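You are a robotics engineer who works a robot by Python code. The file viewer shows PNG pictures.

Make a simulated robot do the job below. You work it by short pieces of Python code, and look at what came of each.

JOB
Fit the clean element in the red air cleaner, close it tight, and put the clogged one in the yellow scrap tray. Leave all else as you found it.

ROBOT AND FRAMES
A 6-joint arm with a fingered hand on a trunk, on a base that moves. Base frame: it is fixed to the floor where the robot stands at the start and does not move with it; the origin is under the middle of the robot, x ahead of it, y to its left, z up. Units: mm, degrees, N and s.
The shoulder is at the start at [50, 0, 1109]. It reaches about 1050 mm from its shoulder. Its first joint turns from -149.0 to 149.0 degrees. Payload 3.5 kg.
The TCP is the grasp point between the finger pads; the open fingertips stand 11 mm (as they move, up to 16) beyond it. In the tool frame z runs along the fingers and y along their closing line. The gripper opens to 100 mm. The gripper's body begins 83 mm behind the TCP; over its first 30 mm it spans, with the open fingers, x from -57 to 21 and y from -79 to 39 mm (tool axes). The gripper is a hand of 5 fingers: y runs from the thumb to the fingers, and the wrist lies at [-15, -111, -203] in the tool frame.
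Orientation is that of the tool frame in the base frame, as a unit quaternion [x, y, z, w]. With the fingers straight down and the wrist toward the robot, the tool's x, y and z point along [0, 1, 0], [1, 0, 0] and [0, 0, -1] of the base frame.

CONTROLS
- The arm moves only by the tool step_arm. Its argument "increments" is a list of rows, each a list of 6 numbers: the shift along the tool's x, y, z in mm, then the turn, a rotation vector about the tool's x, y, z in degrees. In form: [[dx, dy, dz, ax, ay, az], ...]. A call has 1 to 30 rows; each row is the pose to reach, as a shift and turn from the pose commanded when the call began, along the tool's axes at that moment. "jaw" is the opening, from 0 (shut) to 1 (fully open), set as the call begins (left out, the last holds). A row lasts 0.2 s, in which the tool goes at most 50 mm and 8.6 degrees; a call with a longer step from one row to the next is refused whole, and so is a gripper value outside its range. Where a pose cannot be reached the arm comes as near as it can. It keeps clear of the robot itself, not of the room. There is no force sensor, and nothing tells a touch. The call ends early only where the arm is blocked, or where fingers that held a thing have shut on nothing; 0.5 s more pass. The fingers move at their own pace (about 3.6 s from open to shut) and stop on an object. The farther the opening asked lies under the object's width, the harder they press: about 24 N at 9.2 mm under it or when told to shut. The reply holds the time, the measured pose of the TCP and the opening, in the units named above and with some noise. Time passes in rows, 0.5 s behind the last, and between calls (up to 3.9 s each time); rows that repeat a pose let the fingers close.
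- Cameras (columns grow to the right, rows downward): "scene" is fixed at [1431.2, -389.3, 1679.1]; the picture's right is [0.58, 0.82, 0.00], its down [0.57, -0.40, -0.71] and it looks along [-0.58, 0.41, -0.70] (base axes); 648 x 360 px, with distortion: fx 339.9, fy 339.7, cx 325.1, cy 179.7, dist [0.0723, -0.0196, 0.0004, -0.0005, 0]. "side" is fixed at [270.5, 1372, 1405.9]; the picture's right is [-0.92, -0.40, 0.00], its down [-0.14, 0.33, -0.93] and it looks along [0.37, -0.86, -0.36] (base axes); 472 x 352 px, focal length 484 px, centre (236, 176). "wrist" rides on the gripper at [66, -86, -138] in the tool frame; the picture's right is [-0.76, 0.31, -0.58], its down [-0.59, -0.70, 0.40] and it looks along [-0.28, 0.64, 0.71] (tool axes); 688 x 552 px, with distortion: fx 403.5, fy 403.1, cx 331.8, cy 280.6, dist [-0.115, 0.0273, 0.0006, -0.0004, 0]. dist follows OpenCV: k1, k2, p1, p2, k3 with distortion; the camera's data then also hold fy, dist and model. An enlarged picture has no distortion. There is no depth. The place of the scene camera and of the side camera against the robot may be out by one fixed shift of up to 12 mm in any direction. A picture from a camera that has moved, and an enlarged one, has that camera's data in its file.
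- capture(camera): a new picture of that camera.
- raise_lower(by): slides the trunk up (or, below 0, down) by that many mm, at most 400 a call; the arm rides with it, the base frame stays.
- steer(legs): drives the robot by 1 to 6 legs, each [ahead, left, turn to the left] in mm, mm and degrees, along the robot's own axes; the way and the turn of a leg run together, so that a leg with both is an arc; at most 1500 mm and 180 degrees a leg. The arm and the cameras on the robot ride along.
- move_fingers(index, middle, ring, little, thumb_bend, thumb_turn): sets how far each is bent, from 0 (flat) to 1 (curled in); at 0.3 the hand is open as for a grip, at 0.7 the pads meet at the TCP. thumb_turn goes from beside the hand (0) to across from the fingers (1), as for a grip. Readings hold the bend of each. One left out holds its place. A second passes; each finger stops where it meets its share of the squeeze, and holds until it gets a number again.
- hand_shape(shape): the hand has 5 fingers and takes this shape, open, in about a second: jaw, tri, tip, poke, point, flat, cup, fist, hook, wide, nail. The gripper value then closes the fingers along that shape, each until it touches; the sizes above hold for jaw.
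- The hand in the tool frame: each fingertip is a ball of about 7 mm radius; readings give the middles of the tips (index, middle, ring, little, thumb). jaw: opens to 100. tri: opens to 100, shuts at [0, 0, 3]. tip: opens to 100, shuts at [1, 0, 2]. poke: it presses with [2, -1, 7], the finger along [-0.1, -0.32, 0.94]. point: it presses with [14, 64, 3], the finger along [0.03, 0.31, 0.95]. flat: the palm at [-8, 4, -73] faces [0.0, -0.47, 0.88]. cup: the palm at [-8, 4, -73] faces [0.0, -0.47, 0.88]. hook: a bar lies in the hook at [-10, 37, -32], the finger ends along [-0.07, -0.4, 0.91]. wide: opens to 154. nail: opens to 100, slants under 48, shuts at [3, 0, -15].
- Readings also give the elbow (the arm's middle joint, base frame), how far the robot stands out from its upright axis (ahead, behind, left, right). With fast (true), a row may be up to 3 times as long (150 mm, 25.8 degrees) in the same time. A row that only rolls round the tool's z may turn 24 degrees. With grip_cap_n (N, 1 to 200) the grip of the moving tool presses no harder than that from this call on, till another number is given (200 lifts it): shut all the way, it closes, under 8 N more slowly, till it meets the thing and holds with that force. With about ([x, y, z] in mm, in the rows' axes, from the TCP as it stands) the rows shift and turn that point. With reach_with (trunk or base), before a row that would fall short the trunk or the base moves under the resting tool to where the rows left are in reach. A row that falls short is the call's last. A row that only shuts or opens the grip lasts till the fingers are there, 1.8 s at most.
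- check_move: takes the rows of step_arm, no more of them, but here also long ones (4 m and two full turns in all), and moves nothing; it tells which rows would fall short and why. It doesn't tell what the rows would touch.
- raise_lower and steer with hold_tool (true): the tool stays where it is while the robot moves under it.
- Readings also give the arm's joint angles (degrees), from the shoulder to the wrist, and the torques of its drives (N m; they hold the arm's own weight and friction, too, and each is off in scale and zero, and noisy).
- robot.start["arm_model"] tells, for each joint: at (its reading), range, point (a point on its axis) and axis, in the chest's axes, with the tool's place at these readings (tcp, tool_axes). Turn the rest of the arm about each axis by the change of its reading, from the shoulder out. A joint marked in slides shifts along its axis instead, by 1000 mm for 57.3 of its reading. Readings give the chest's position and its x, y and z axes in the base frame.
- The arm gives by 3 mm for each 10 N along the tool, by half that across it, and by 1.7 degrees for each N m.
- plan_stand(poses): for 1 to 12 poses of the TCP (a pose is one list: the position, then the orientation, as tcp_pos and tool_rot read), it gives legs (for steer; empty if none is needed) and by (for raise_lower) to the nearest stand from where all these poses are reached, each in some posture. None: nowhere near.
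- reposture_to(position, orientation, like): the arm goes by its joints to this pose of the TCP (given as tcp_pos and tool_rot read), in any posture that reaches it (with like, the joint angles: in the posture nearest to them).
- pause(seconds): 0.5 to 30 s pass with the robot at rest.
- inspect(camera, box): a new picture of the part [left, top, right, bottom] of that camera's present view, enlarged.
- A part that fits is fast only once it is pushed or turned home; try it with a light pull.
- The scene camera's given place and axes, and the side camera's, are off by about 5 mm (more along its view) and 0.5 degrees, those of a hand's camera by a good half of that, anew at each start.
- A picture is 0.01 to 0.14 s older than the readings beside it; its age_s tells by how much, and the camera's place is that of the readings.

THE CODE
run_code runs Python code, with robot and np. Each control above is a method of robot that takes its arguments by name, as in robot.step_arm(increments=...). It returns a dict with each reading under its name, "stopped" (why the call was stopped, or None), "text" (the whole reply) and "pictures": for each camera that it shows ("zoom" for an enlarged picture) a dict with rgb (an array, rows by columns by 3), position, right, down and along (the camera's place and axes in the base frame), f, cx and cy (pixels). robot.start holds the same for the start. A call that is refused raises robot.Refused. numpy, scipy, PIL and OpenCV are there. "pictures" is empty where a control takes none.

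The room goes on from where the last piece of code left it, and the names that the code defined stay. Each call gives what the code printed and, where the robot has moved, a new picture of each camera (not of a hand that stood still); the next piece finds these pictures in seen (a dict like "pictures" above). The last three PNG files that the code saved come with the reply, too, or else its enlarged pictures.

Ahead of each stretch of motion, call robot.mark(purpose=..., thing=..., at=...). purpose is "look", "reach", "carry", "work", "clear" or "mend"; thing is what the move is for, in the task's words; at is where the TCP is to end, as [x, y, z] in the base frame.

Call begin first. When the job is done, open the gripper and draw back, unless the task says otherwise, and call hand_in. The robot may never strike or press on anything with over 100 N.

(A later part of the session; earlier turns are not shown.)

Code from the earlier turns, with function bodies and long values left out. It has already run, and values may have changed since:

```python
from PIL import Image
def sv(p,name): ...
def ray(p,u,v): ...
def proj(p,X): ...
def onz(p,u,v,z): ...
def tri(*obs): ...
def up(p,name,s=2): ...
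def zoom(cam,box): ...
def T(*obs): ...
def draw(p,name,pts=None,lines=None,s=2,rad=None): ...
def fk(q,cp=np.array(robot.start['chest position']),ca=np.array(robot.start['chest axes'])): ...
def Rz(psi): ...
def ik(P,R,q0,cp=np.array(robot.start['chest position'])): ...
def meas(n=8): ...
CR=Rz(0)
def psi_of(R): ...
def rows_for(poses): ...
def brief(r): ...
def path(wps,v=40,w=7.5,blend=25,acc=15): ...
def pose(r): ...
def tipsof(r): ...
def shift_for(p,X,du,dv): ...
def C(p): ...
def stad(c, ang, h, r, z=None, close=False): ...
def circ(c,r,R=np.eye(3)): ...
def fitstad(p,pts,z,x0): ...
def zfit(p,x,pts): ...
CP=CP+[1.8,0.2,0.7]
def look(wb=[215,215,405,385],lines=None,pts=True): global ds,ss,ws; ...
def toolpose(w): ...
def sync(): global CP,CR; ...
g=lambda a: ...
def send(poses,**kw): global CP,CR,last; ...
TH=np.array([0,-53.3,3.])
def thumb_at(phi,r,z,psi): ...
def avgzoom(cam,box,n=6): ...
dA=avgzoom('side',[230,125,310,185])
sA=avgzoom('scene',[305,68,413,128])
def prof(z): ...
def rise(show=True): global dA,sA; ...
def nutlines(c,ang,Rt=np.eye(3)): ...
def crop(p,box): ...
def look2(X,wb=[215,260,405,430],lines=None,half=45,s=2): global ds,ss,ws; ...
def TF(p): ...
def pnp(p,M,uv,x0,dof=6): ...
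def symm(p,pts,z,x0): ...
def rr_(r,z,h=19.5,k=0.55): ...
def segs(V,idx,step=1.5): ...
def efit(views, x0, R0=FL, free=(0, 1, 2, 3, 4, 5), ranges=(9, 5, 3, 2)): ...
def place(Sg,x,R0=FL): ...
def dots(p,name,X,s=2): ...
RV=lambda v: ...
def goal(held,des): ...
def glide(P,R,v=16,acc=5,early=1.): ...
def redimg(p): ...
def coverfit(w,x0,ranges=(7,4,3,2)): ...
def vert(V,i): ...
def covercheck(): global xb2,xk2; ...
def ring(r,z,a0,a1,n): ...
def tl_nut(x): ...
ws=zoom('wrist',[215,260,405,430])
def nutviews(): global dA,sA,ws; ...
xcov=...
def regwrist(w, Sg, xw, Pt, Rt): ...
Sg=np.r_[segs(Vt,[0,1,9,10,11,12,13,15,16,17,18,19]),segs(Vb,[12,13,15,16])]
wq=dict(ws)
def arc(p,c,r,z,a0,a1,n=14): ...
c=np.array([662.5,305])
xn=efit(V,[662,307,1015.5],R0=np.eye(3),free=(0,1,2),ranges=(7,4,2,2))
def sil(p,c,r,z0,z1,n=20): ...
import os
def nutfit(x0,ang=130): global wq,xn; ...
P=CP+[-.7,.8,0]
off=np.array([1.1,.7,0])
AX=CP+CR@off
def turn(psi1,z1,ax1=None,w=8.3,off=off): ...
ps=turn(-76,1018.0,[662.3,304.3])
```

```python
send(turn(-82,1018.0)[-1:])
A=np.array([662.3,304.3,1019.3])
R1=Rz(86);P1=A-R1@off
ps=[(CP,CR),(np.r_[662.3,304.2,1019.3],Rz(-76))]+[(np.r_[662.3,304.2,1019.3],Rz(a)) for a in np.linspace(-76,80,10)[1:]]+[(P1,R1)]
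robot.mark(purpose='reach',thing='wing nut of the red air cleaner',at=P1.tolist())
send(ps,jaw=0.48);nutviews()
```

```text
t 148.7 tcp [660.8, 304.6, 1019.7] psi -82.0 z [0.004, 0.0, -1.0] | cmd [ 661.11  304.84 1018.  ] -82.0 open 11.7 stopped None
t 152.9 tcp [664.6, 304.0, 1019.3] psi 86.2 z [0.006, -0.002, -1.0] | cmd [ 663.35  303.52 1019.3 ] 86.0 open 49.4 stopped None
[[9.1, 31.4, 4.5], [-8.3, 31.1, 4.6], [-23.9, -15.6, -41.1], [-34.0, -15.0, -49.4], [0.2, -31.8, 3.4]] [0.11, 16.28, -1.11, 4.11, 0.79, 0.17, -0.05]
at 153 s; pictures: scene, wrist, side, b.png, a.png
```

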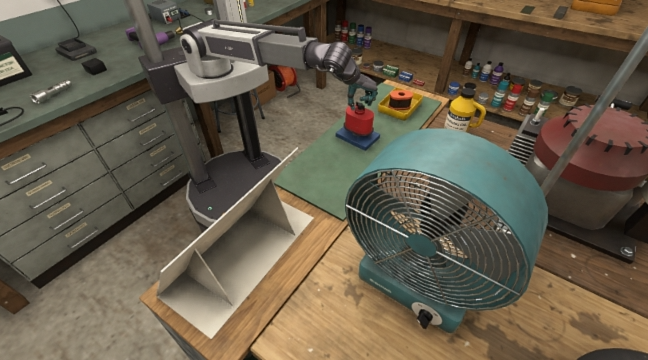

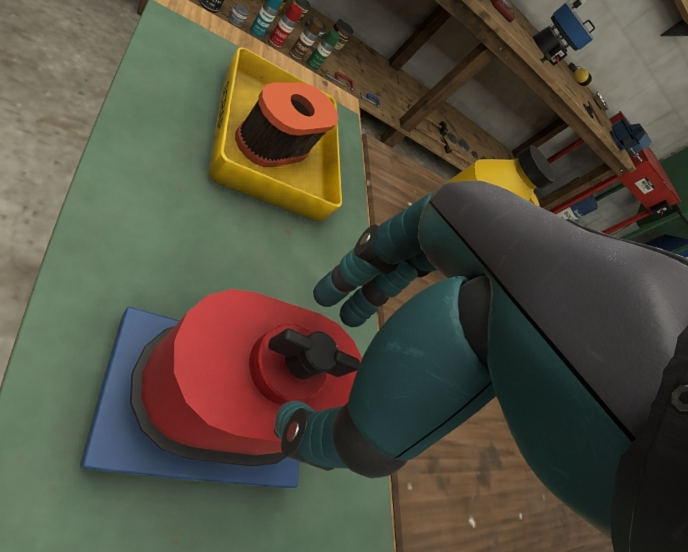

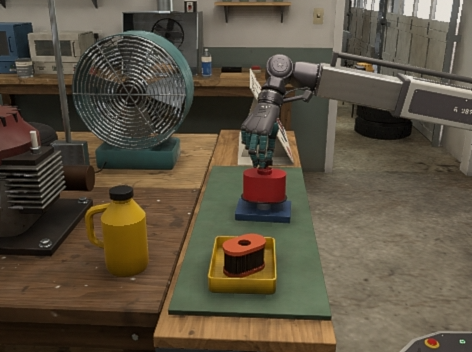

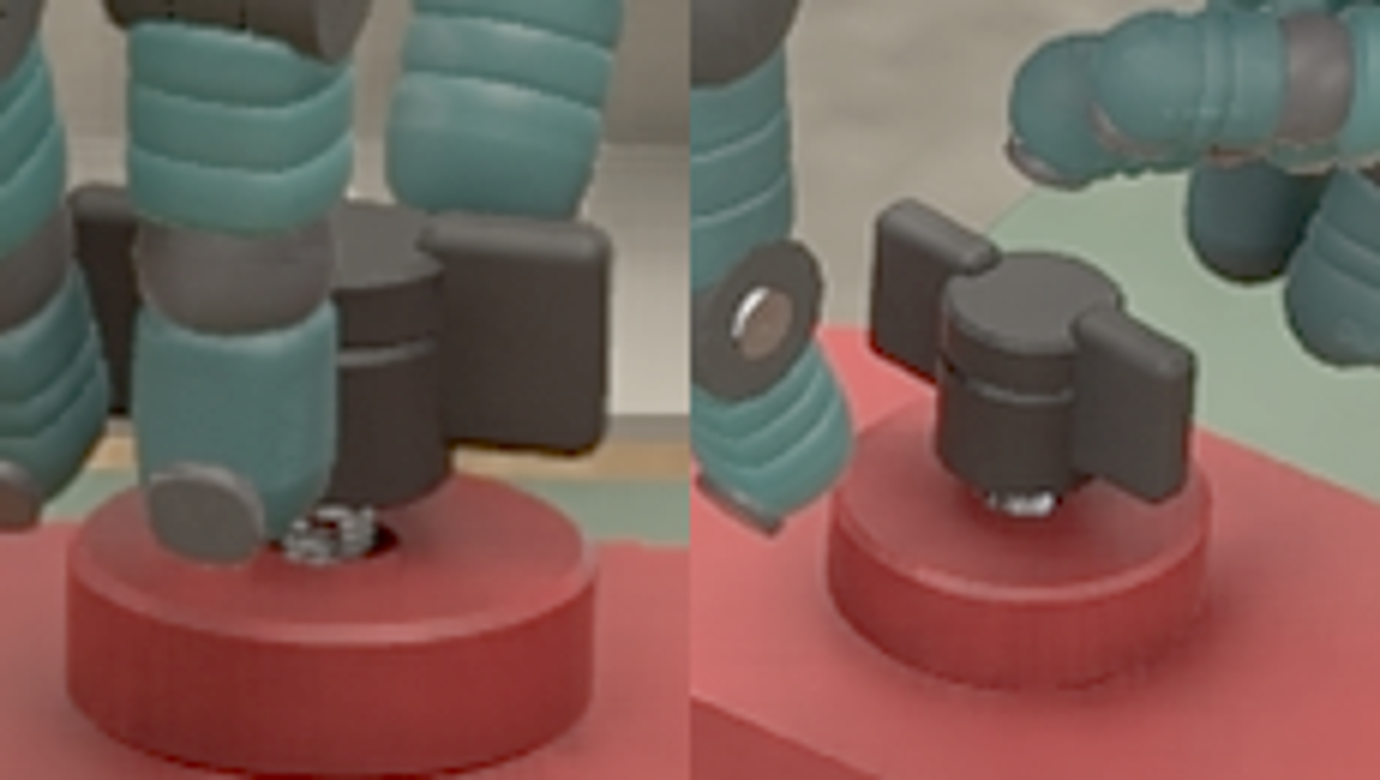

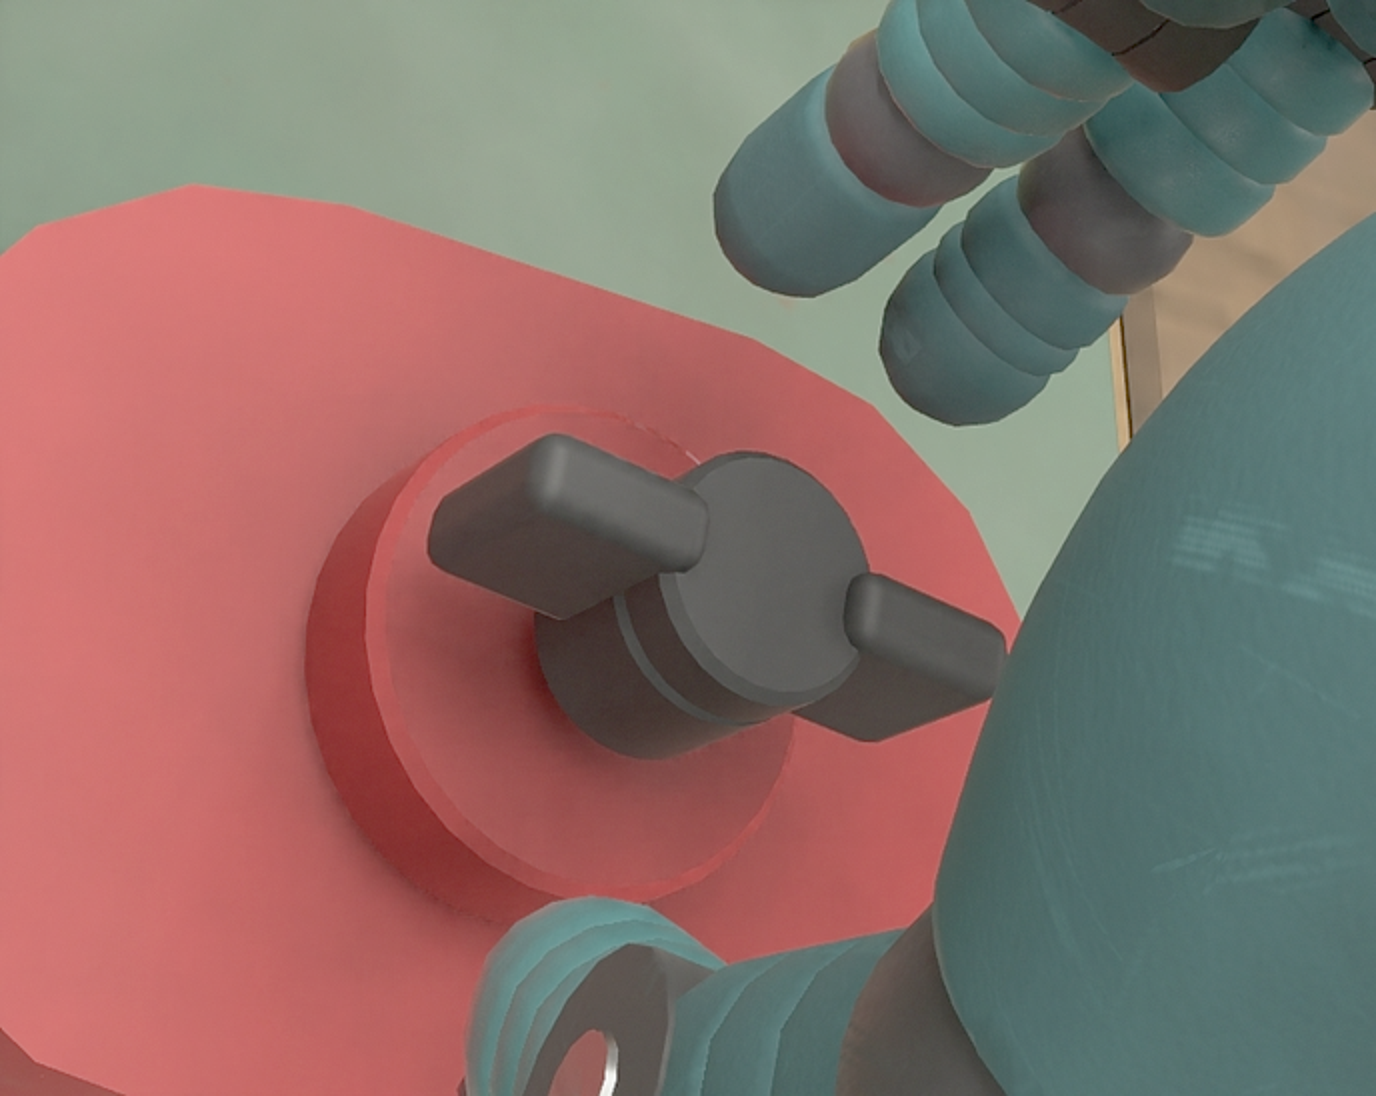

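```python
send([(CP+CR@[1.0,0,0],CR)]*8,jaw=0,grip_cap_n=12);print(last['fingertips'])
off=np.array([.6,.7,0])
ps=turn(-76,1017.6,[662.3,304.3],off=off)
ps=[(np.r_[p[:2],min(p[2],1018.3)],R) for p,R in ps]
robot.mark(purpose='work',thing='wing nut of the red air cleaner',at=ps[-1][0].tolist())
send(ps);nutviews()
```

```text
t 155.1 tcp [663.1, 304.2, 1020.2] psi 86.1 z [0.004, -0.002, -1.0] | cmd [ 662.35  303.59 1019.3 ] 86.0 open 12.4 stopped None
[[9.0, 12.4, 3.5], [-9.4, 10.6, 4.0], [-24.7, -16.8, -44.2], [-31.1, -15.9, -51.4], [0.3, -13.2, 2.8]]
t 160.0 tcp [660.5, 304.3, 1019.4] psi -76.4 z [0.005, -0.005, -1.0] | cmd [ 661.55  304.83 1017.6 ] -76.0 open 11.4 stopped None
[[8.4, 13.0, 3.0], [-9.4, 10.6, 4.0], [-22.3, -19.4, -55.4], [-31.2, -17.0, -62.5], [-0.1, -12.8, 2.2]] [-1.88, 15.82, -0.5, 3.21, 0.15, -0.15, -0.18]
at 160 s; pictures: scene, wrist, side, b.png, a.png
```

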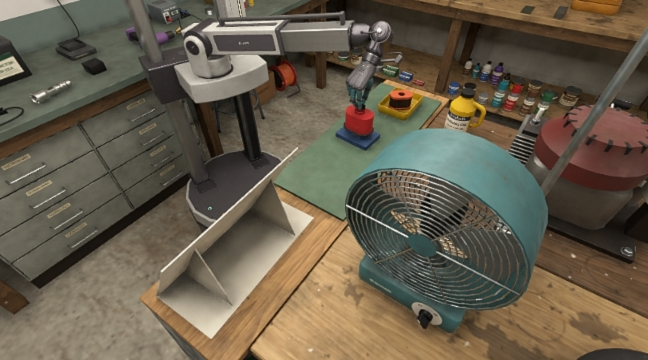

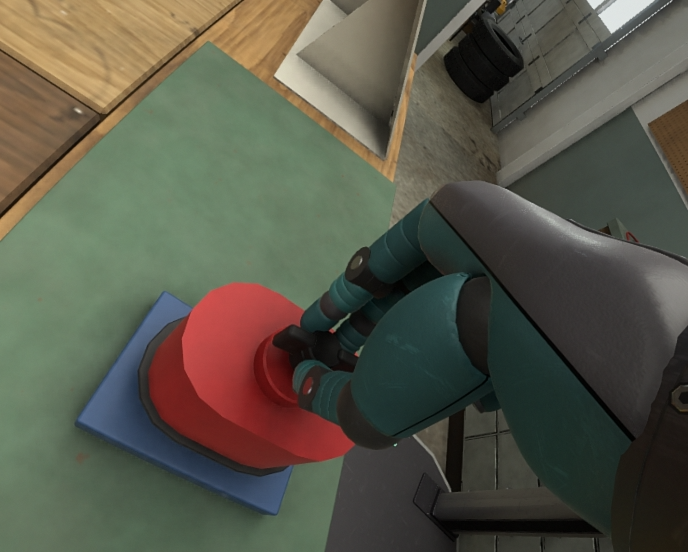

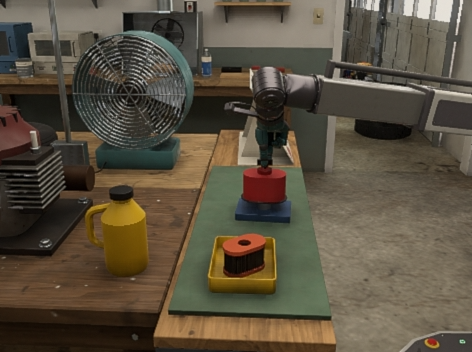

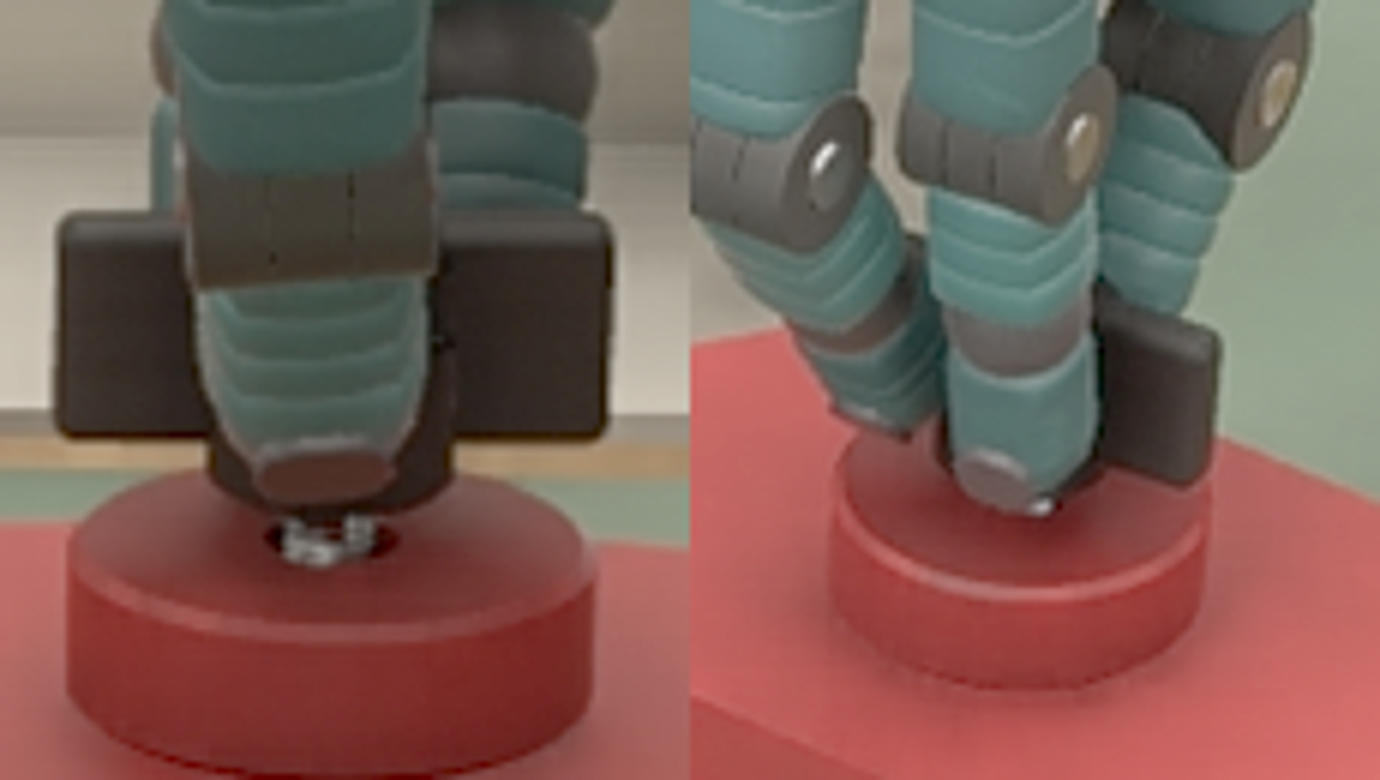

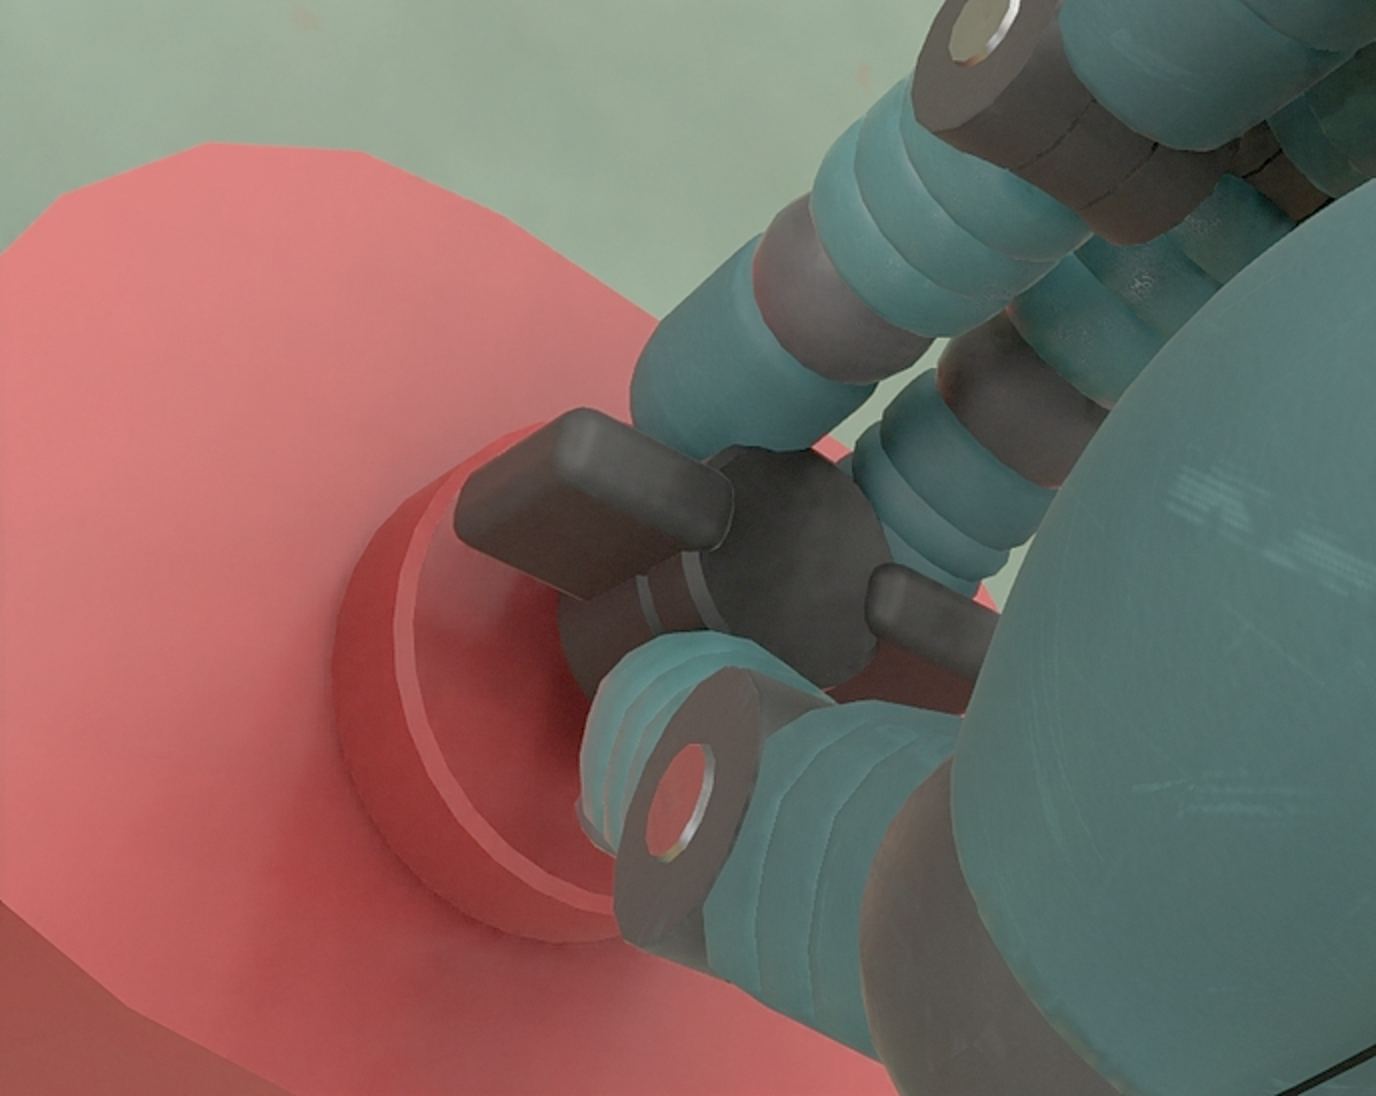

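```python
ps=[(CP+[0,0,0],CR)]
rs=[51,48,45,42,38,34,30,27,24,21.5,19.5,18.5];phs=[104,103,102,101,99,97,94,91,87,82,75,66]
for k,(r_,ph) in enumerate(zip(rs,phs)): ps.append(thumb_at(ph,r_,1015.5,-76+(k+1)*8))
for ph in (52,36,20): ps.append(thumb_at(ph,18,1015.7,20))
robot.mark(purpose='work',thing='wing nut of the red air cleaner',at=ps[-1][0].tolist())
send(ps,jaw=0.9,grip_cap_n=200);prev=rise()
while prev>1.25:
    zz=1011.7+prev
    ps=[thumb_at(20-ph,18,zz-ph/360,20) for ph in list(range(12,360,20))+[360]]
    send(ps);h=rise()
    if not .35<prev-h<1.2: break
    prev=h
```

```text
t 165.5 tcp [729.4, 329.4, 1017.0] psi 19.5 z [0.003, -0.002, -1.0] | cmd [ 729.7   328.89 1018.7 ] 20.0 open 82.8 stopped None
rise mm 3.91 corr 0.96
t 171.6 tcp [730.9, 329.9, 1015.8] psi 19.6 z [0.003, -0.002, -1.0] | cmd [ 729.7   328.89 1017.61] 20.0 open 81.9 stopped None
rise mm 2.93 corr 0.97
t 177.7 tcp [729.6, 329.3, 1017.2] psi 19.7 z [0.002, -0.001, -1.0] | cmd [ 729.7   328.89 1016.63] 20.0 open 82.9 stopped None
rise mm 2.49 corr 0.97
t 183.8 tcp [728.7, 329.8, 1015.0] psi 19.7 z [0.0, -0.003, -1.0] | cmd [ 729.7   328.89 1016.19] 20.0 open 81.9 stopped None
rise mm 1.51 corr 0.96
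t 189.8 tcp [729.8, 328.6, 1016.5] psi 19.8 z [0.002, -0.004, -1.0] | cmd [ 729.7   328.89 1015.21] 20.0 open 81.9 stopped None
rise mm 1.02 corr 0.96
at 191 s; pictures: scene, wrist, side, c.png
```

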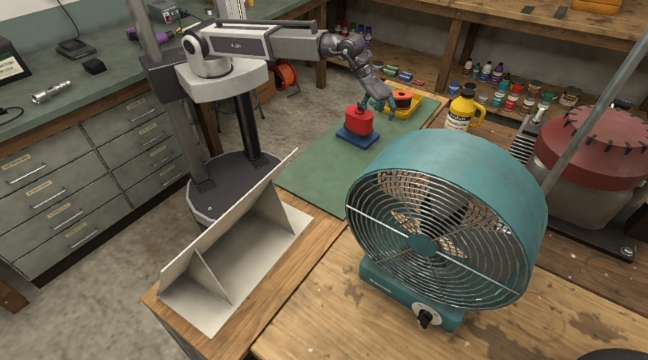

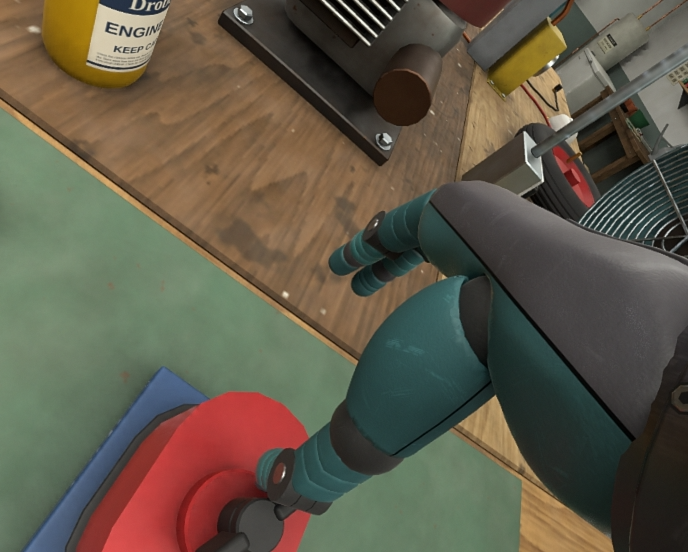

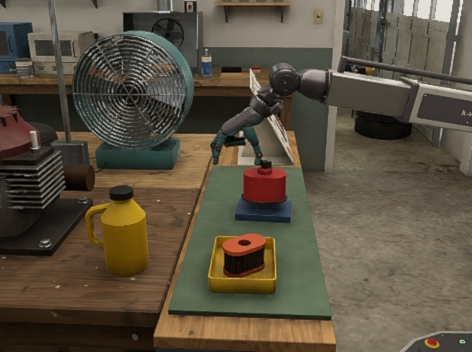

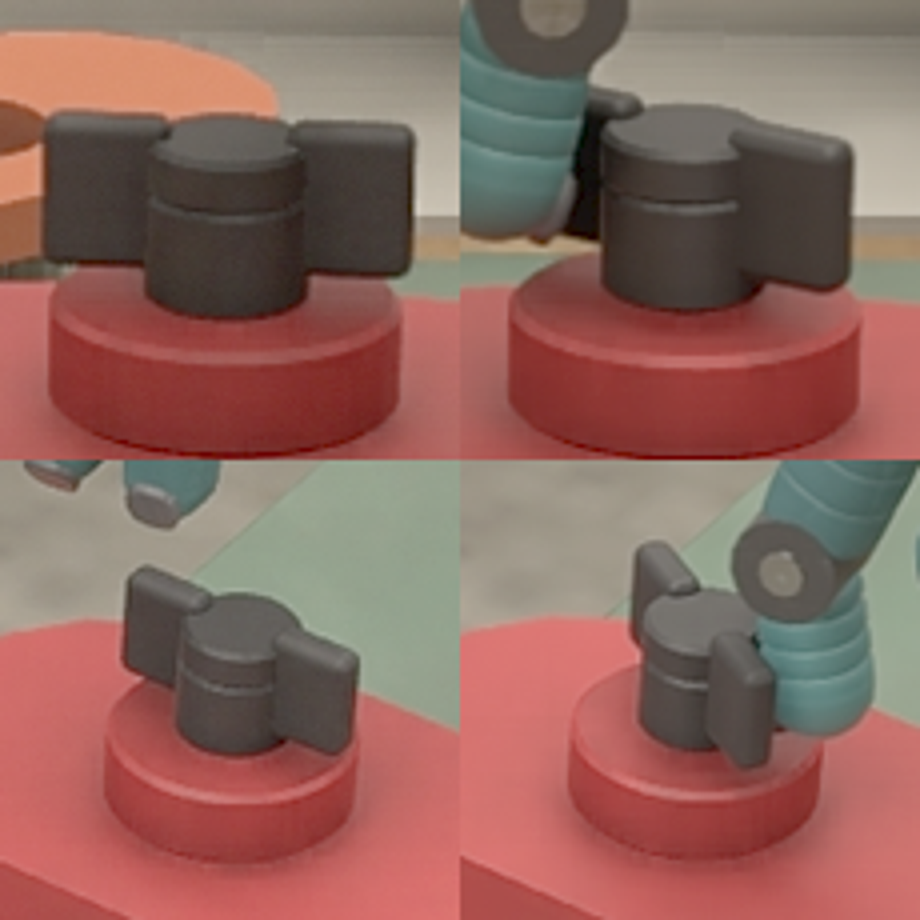

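```python
print(last['fingertips'])
TH2=np.array([0,-49.6,3.]);TH1=TH.copy();ps=[]
for ph in list(range(12,180,20))+[184]:
    f=min(1,ph/50);TH=TH1+(TH2-TH1)*f;ps.append(thumb_at(20-ph,18,1012-ph/360,20))
robot.mark(purpose='work',thing='wing nut of the red air cleaner',at=ps[-1][0].tolist())
send(ps);rise()
draw(crop(sA,[270,180,385,295]),'b.png',lines=nutlines([662.4,305,1000.2],165),s=6)
```

```text
[[8.8, 50.8, 0.8], [-9.5, 51.9, 4.3], [-24.1, -17.6, -40.5], [-33.5, -15.7, -48.9], [1.3, -50.5, 2.5]]
t 194.0 tcp [692.5, 316.5, 1014.7] psi 20.2 z [0.002, -0.004, -1.0] | cmd [ 692.01  316.5  1014.49] 20.0 open 82.4 stopped None
rise mm 0.71 corr 0.98
at 195 s; pictures: scene, wrist, side, c.png, b.png
```

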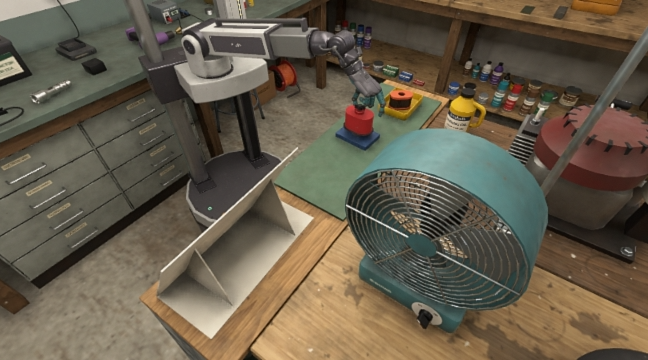

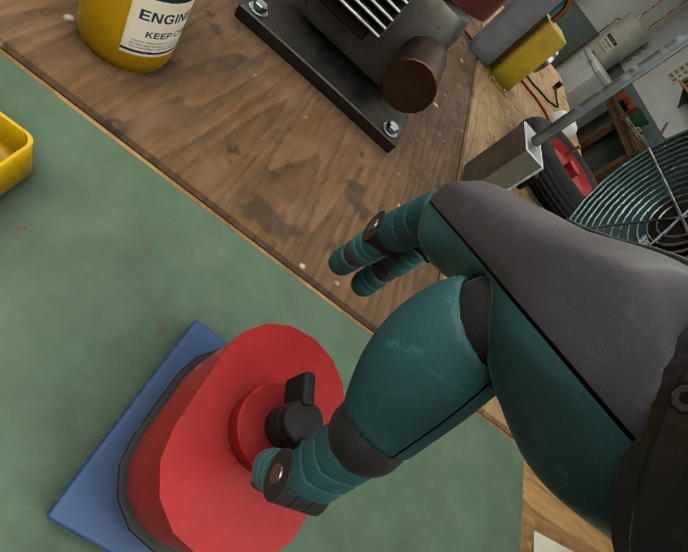

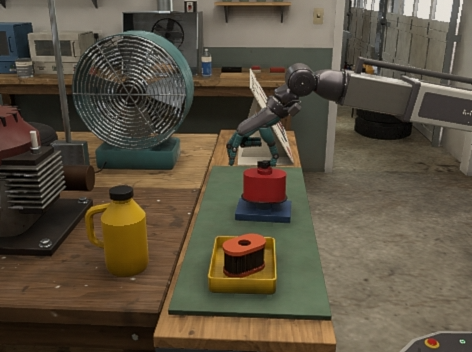

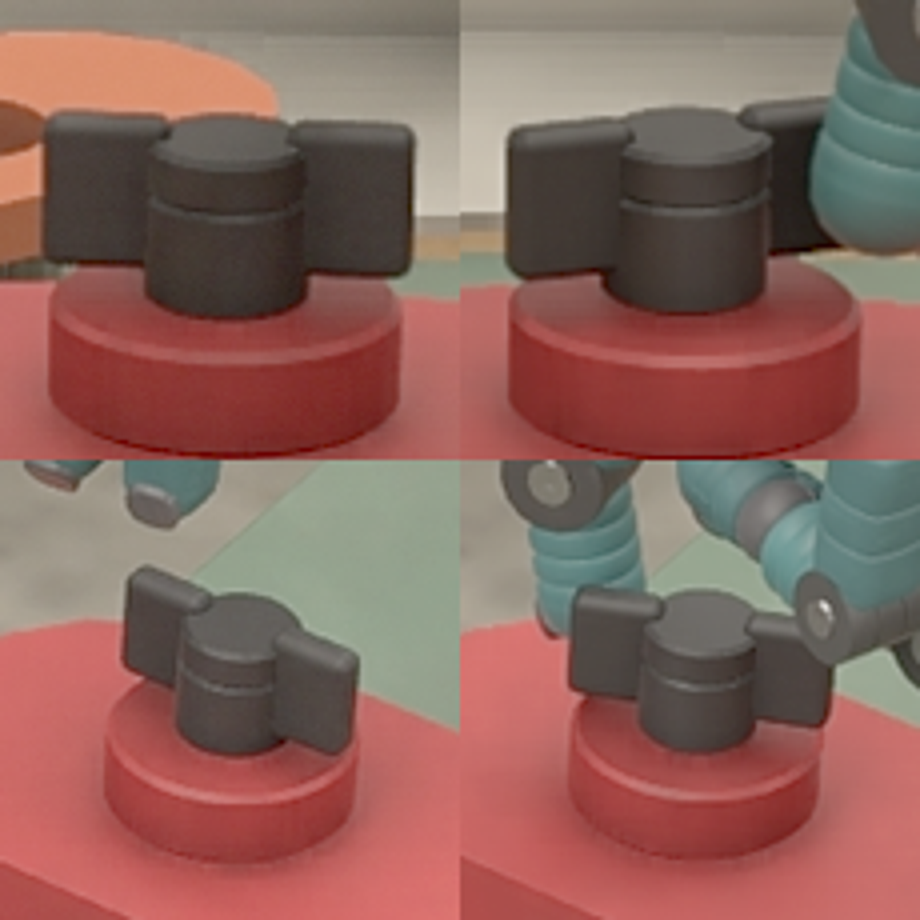

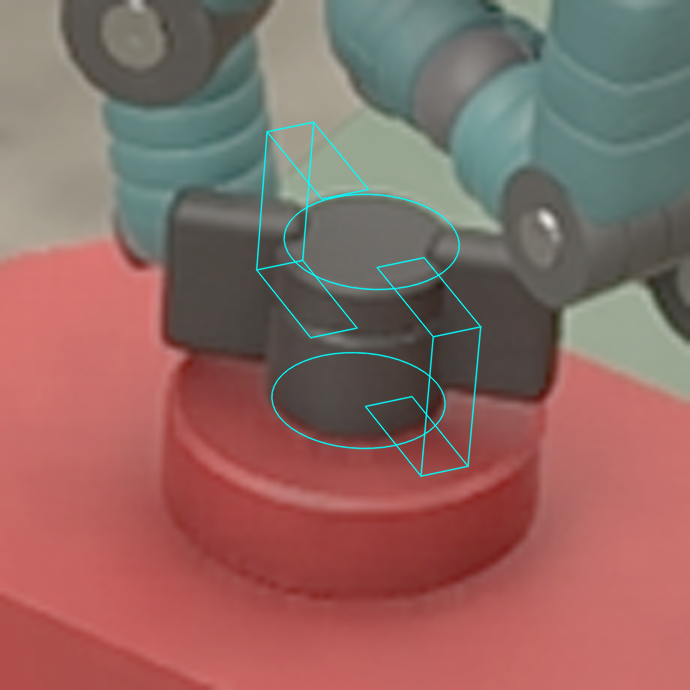

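```python
print(last['fingertips'])
TH=np.array([0,-51.6,3.])
ps=[thumb_at(196-ph,17.5,1011.5-ph/720,20) for ph in list(range(14,336,20))+[339]]
robot.mark(purpose='work',thing='wing nut of the red air cleaner',at=ps[-1][0].tolist())
send(ps);rise();print(last['fingertips'])
draw(crop(sA,[270,180,385,295]),'b.png',lines=nutlines([662.1,304.8,1000.2],5),s=6)
```

```text
[[8.8, 50.8, 0.8], [-9.5, 51.9, 4.3], [-24.1, -17.6, -40.5], [-33.5, -15.7, -48.9], [1.2, -54.8, 3.3]]
t 199.7 tcp [696.7, 311.4, 1012.7] psi 20.2 z [0.002, -0.004, -1.0] | cmd [ 697.21  311.62 1014.03] 20.0 open 83.4 stopped None
rise mm 0.13 corr 0.94
[[8.8, 50.8, 0.8], [-9.5, 51.9, 4.3], [-24.1, -17.6, -40.5], [-33.5, -15.7, -48.9], [-1.6, -55.1, 2.6]]
at 201 s; pictures: scene, wrist, side, c.png, b.png
```

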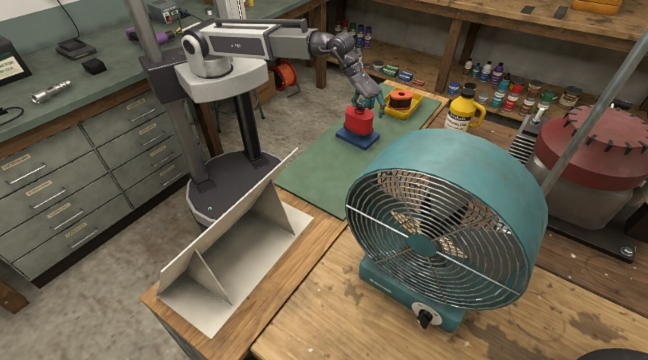

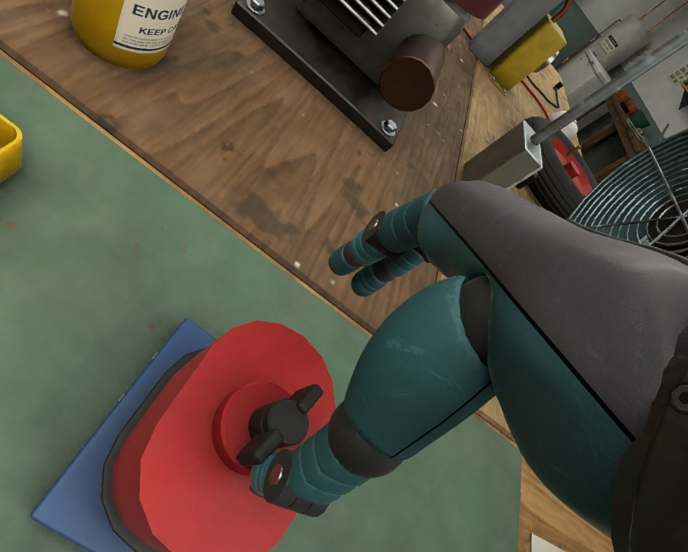

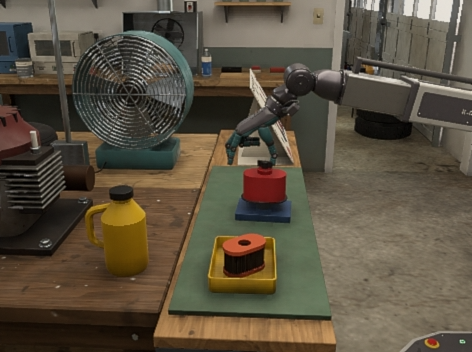

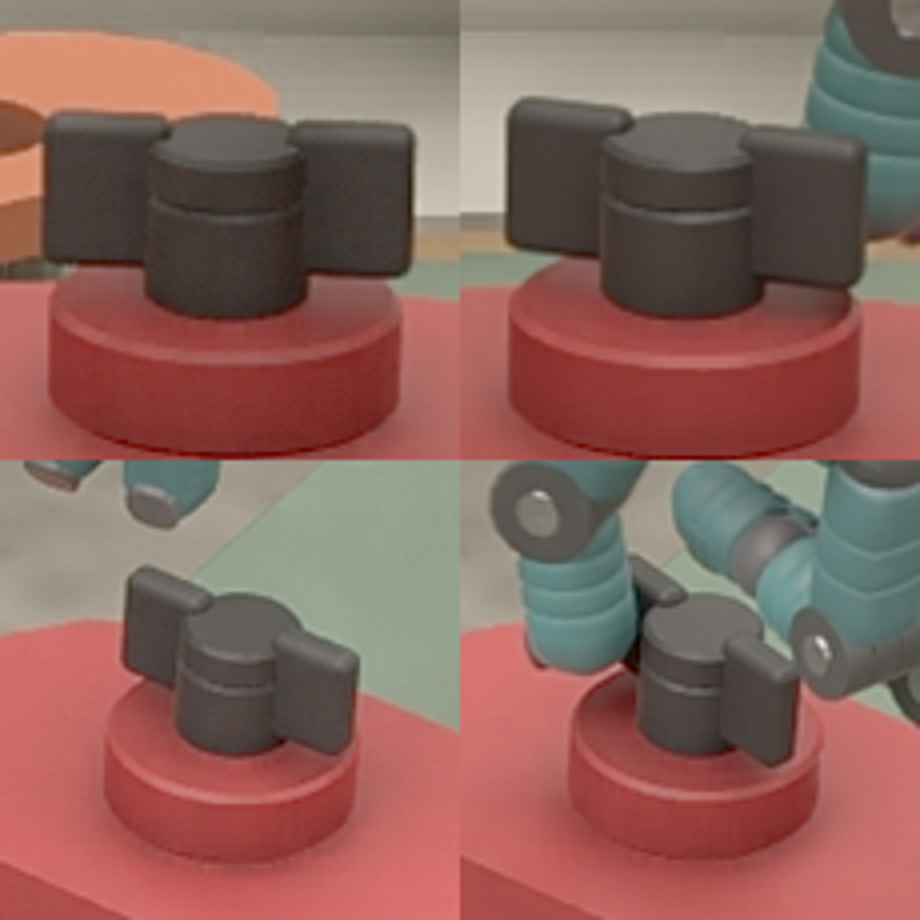

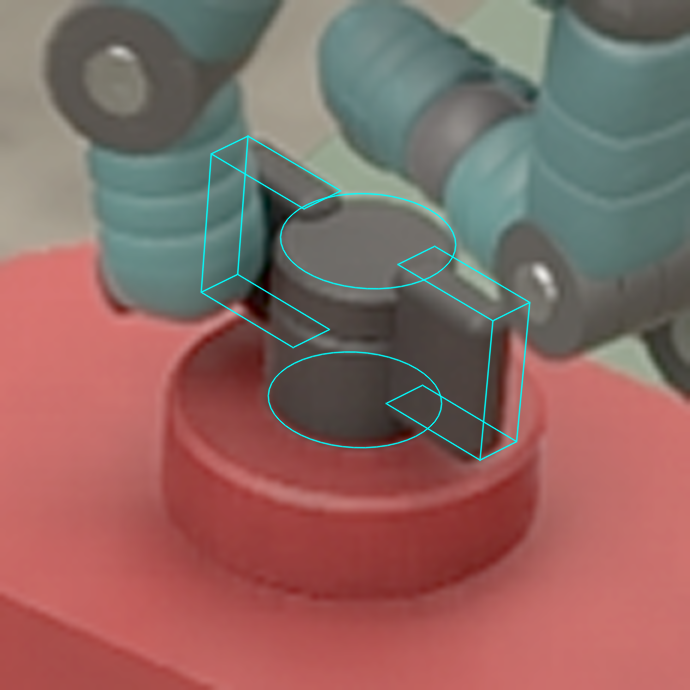

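```python
G=np.array([662.5,303.7,1014.3])
robot.mark(purpose='reach',thing='wing nut of the red air cleaner',at=G.tolist())
ps=path([[668,304,1014.5,46],[*G,86]],v=14,w=8.3,acc=20,blend=10)
send(ps[:1]);send(ps[1:],jaw=0.28)
wt0=zoom('wrist',[215,260,405,430])
def wingsamples():
    out=[]
    for x in np.linspace(10,17.5,12): out.append([x,2.4,4.0,1,0,0])
    return np.array(out)
hubS=ring(8.5,0,40,125,30)
xh=efit([(TF(wt0),ring(8.5,0,15,115,30))],[2,2,16.5],free=(0,1),ranges=(14,8,4,2));print(xh)
q=dict(wt0);q['rgb']=g(q['rgb']);draw(TF(q),'a.png',lines=tl_nut(np.r_[xh[0][:3],0,0,-4]))
```

```text
t 202.1 tcp [690.6, 311.6, 1014.2] psi 26.7 z [-0.001, -0.002, -1.0] | cmd [ 689.92  309.71 1014.15] 26.5 open 82.1 stopped None
t 204.3 tcp [663.8, 302.1, 1014.4] psi 86.0 z [0.002, -0.004, -1.0] | cmd [ 662.5  303.7 1014.3] 86.0 open 29.1 stopped None
(array([ 2.04,  3.71, 16.5 ,  0.  ,  0.  ,  0.  ]), 0.27, 28)
at 204 s; pictures: scene, wrist, side, a.png
```

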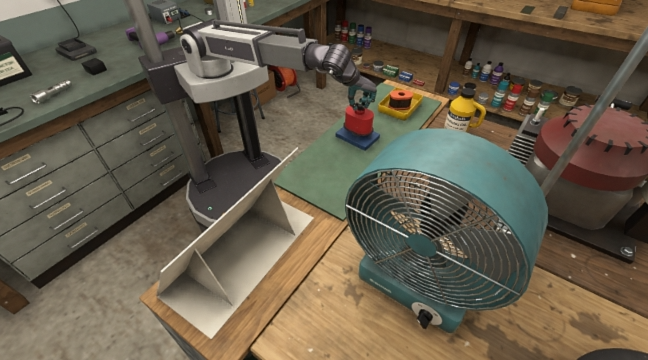

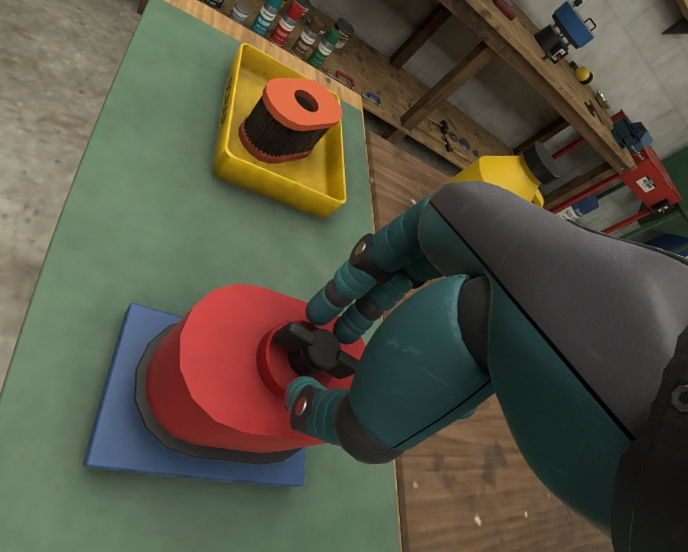

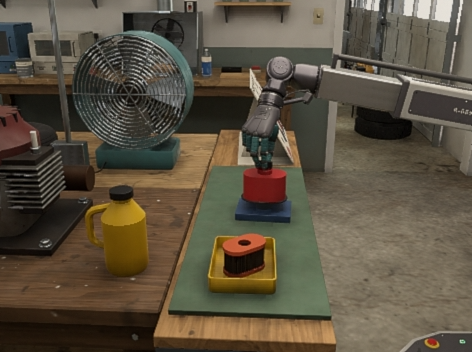

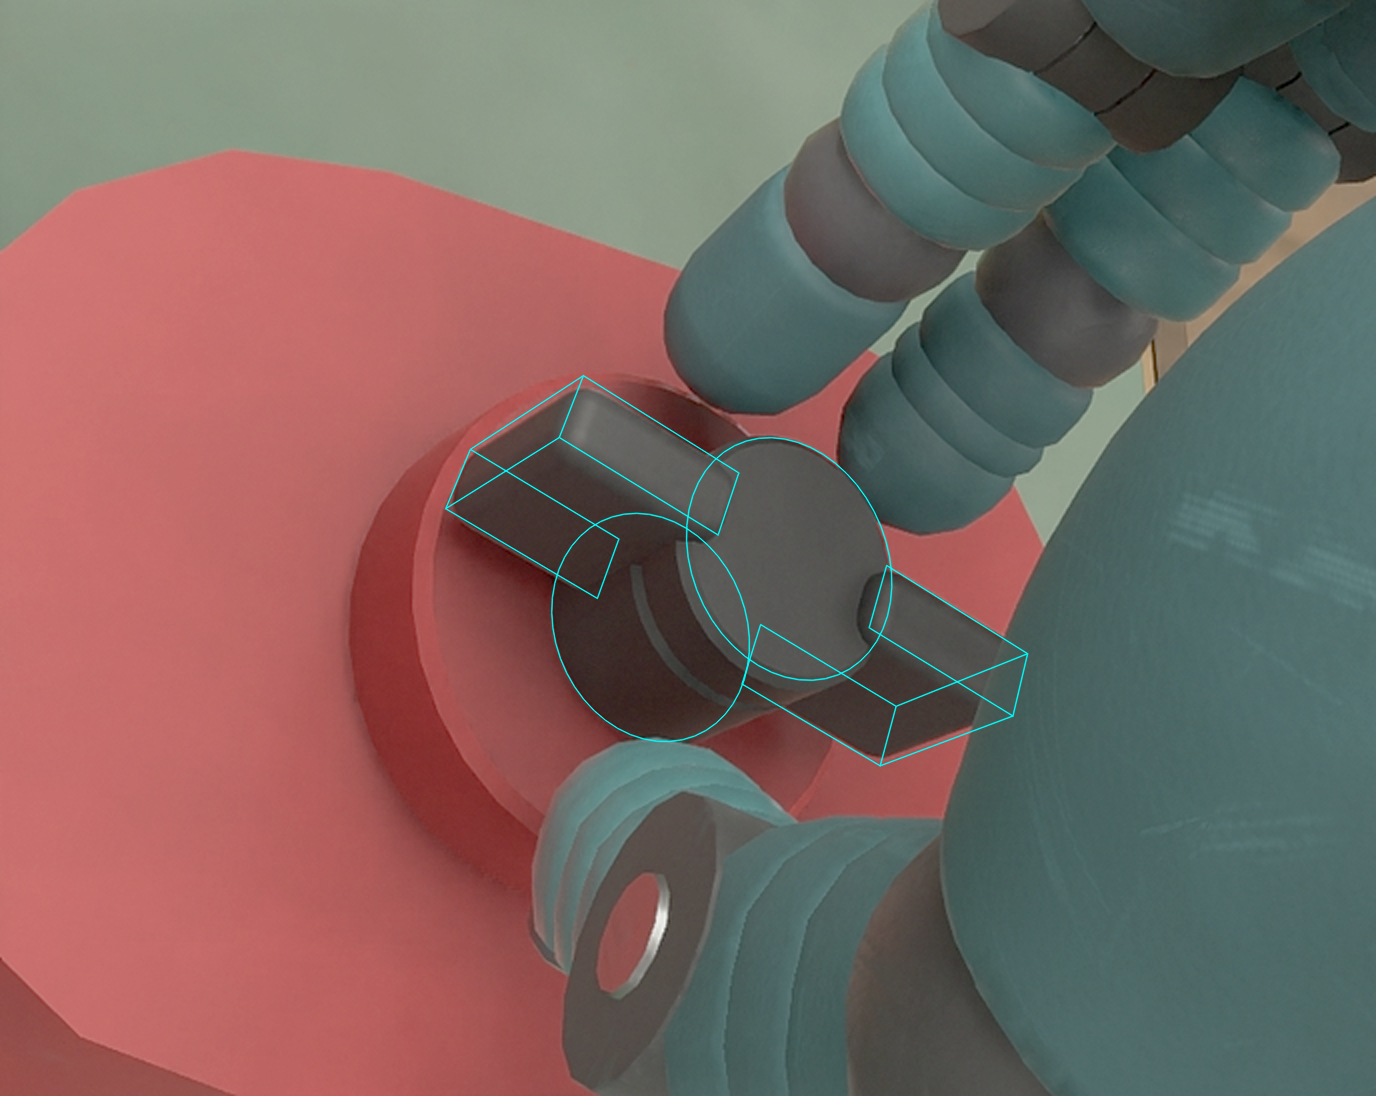

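```python
WS=np.r_[ring(8.5,0,15,80,20),wingsamples(),np.array([[19.2,-2.2,z,0,0,1] for z in np.linspace(7,16,12)])]
xw=efit([(TF(wt0),WS)],[2,3.7,16.5,0,0,-4],free=(0,1,5),ranges=(6,4,2));print('before',xw)
send([(CP+CR@[.5,.9,0],CR)]*7,jaw=0,grip_cap_n=200);print(last['fingertips'])
off=np.array([.2,.4,0])
def tighten(psi):
    global xw
    ps=turn(psi,1014.1,[662.3,304.5],off=off,w=7)
    robot.mark(purpose='work',thing='wing nut of the red air cleaner',at=ps[-1][0].tolist())
    send(ps);nutviews()
    fits=[efit([(TF(ws),WS)],[2,2.5,16.5,0,0,a],free=(0,1,5),ranges=(14,8,4,2)) for a in (-4,-12,-20,-28,-36)]
    xw=min(fits,key=lambda f:f[1]+.05*(44-f[2]));ph=psi_of(pose(last)[1]);print('fit',xw,'wing angle',ph-90-xw[0][5])
    q=dict(ws);q['rgb']=g(q['rgb']);draw(TF(q),'a.png',lines=tl_nut(xw[0]))
tighten(31)
```

```text
before (array([ 2.45,  3.92, 16.5 ,  0.  ,  0.  , -6.86]), 0.6, 44)
t 206.9 tcp [662.9, 303.1, 1013.1] psi 85.6 z [0.002, -0.002, -1.0] | cmd [ 662.06  304.63 1014.3 ] 86.0 open 12.3 stopped None
[[8.9, 9.9, 2.9], [-9.2, 10.4, 2.6], [-23.1, -20.4, -52.4], [-30.8, -16.6, -61.6], [0.7, -13.7, 2.2]]
t 209.4 tcp [660.6, 304.2, 1013.5] psi 31.2 z [0.001, -0.003, -1.0] | cmd [ 662.06  304.12 1014.1 ] 31.0 open 6.7 stopped None
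[[8.0, 9.2, 3.0], [-11.5, 7.0, 2.3], [-23.2, -18.6, -56.1], [-32.1, -16.3, -62.9], [2.1, -14.0, 2.3]] [-1.67, 17.43, -1.0, 7.09, 0.74, 1.41, 0.03]
fit (array([-0.32,  3.04, 16.5 ,  0.  ,  0.  ,  1.12]), 0.19, 40) wing angle -59.946391882521624
at 209 s; pictures: scene, wrist, side, b.png, a.png
```

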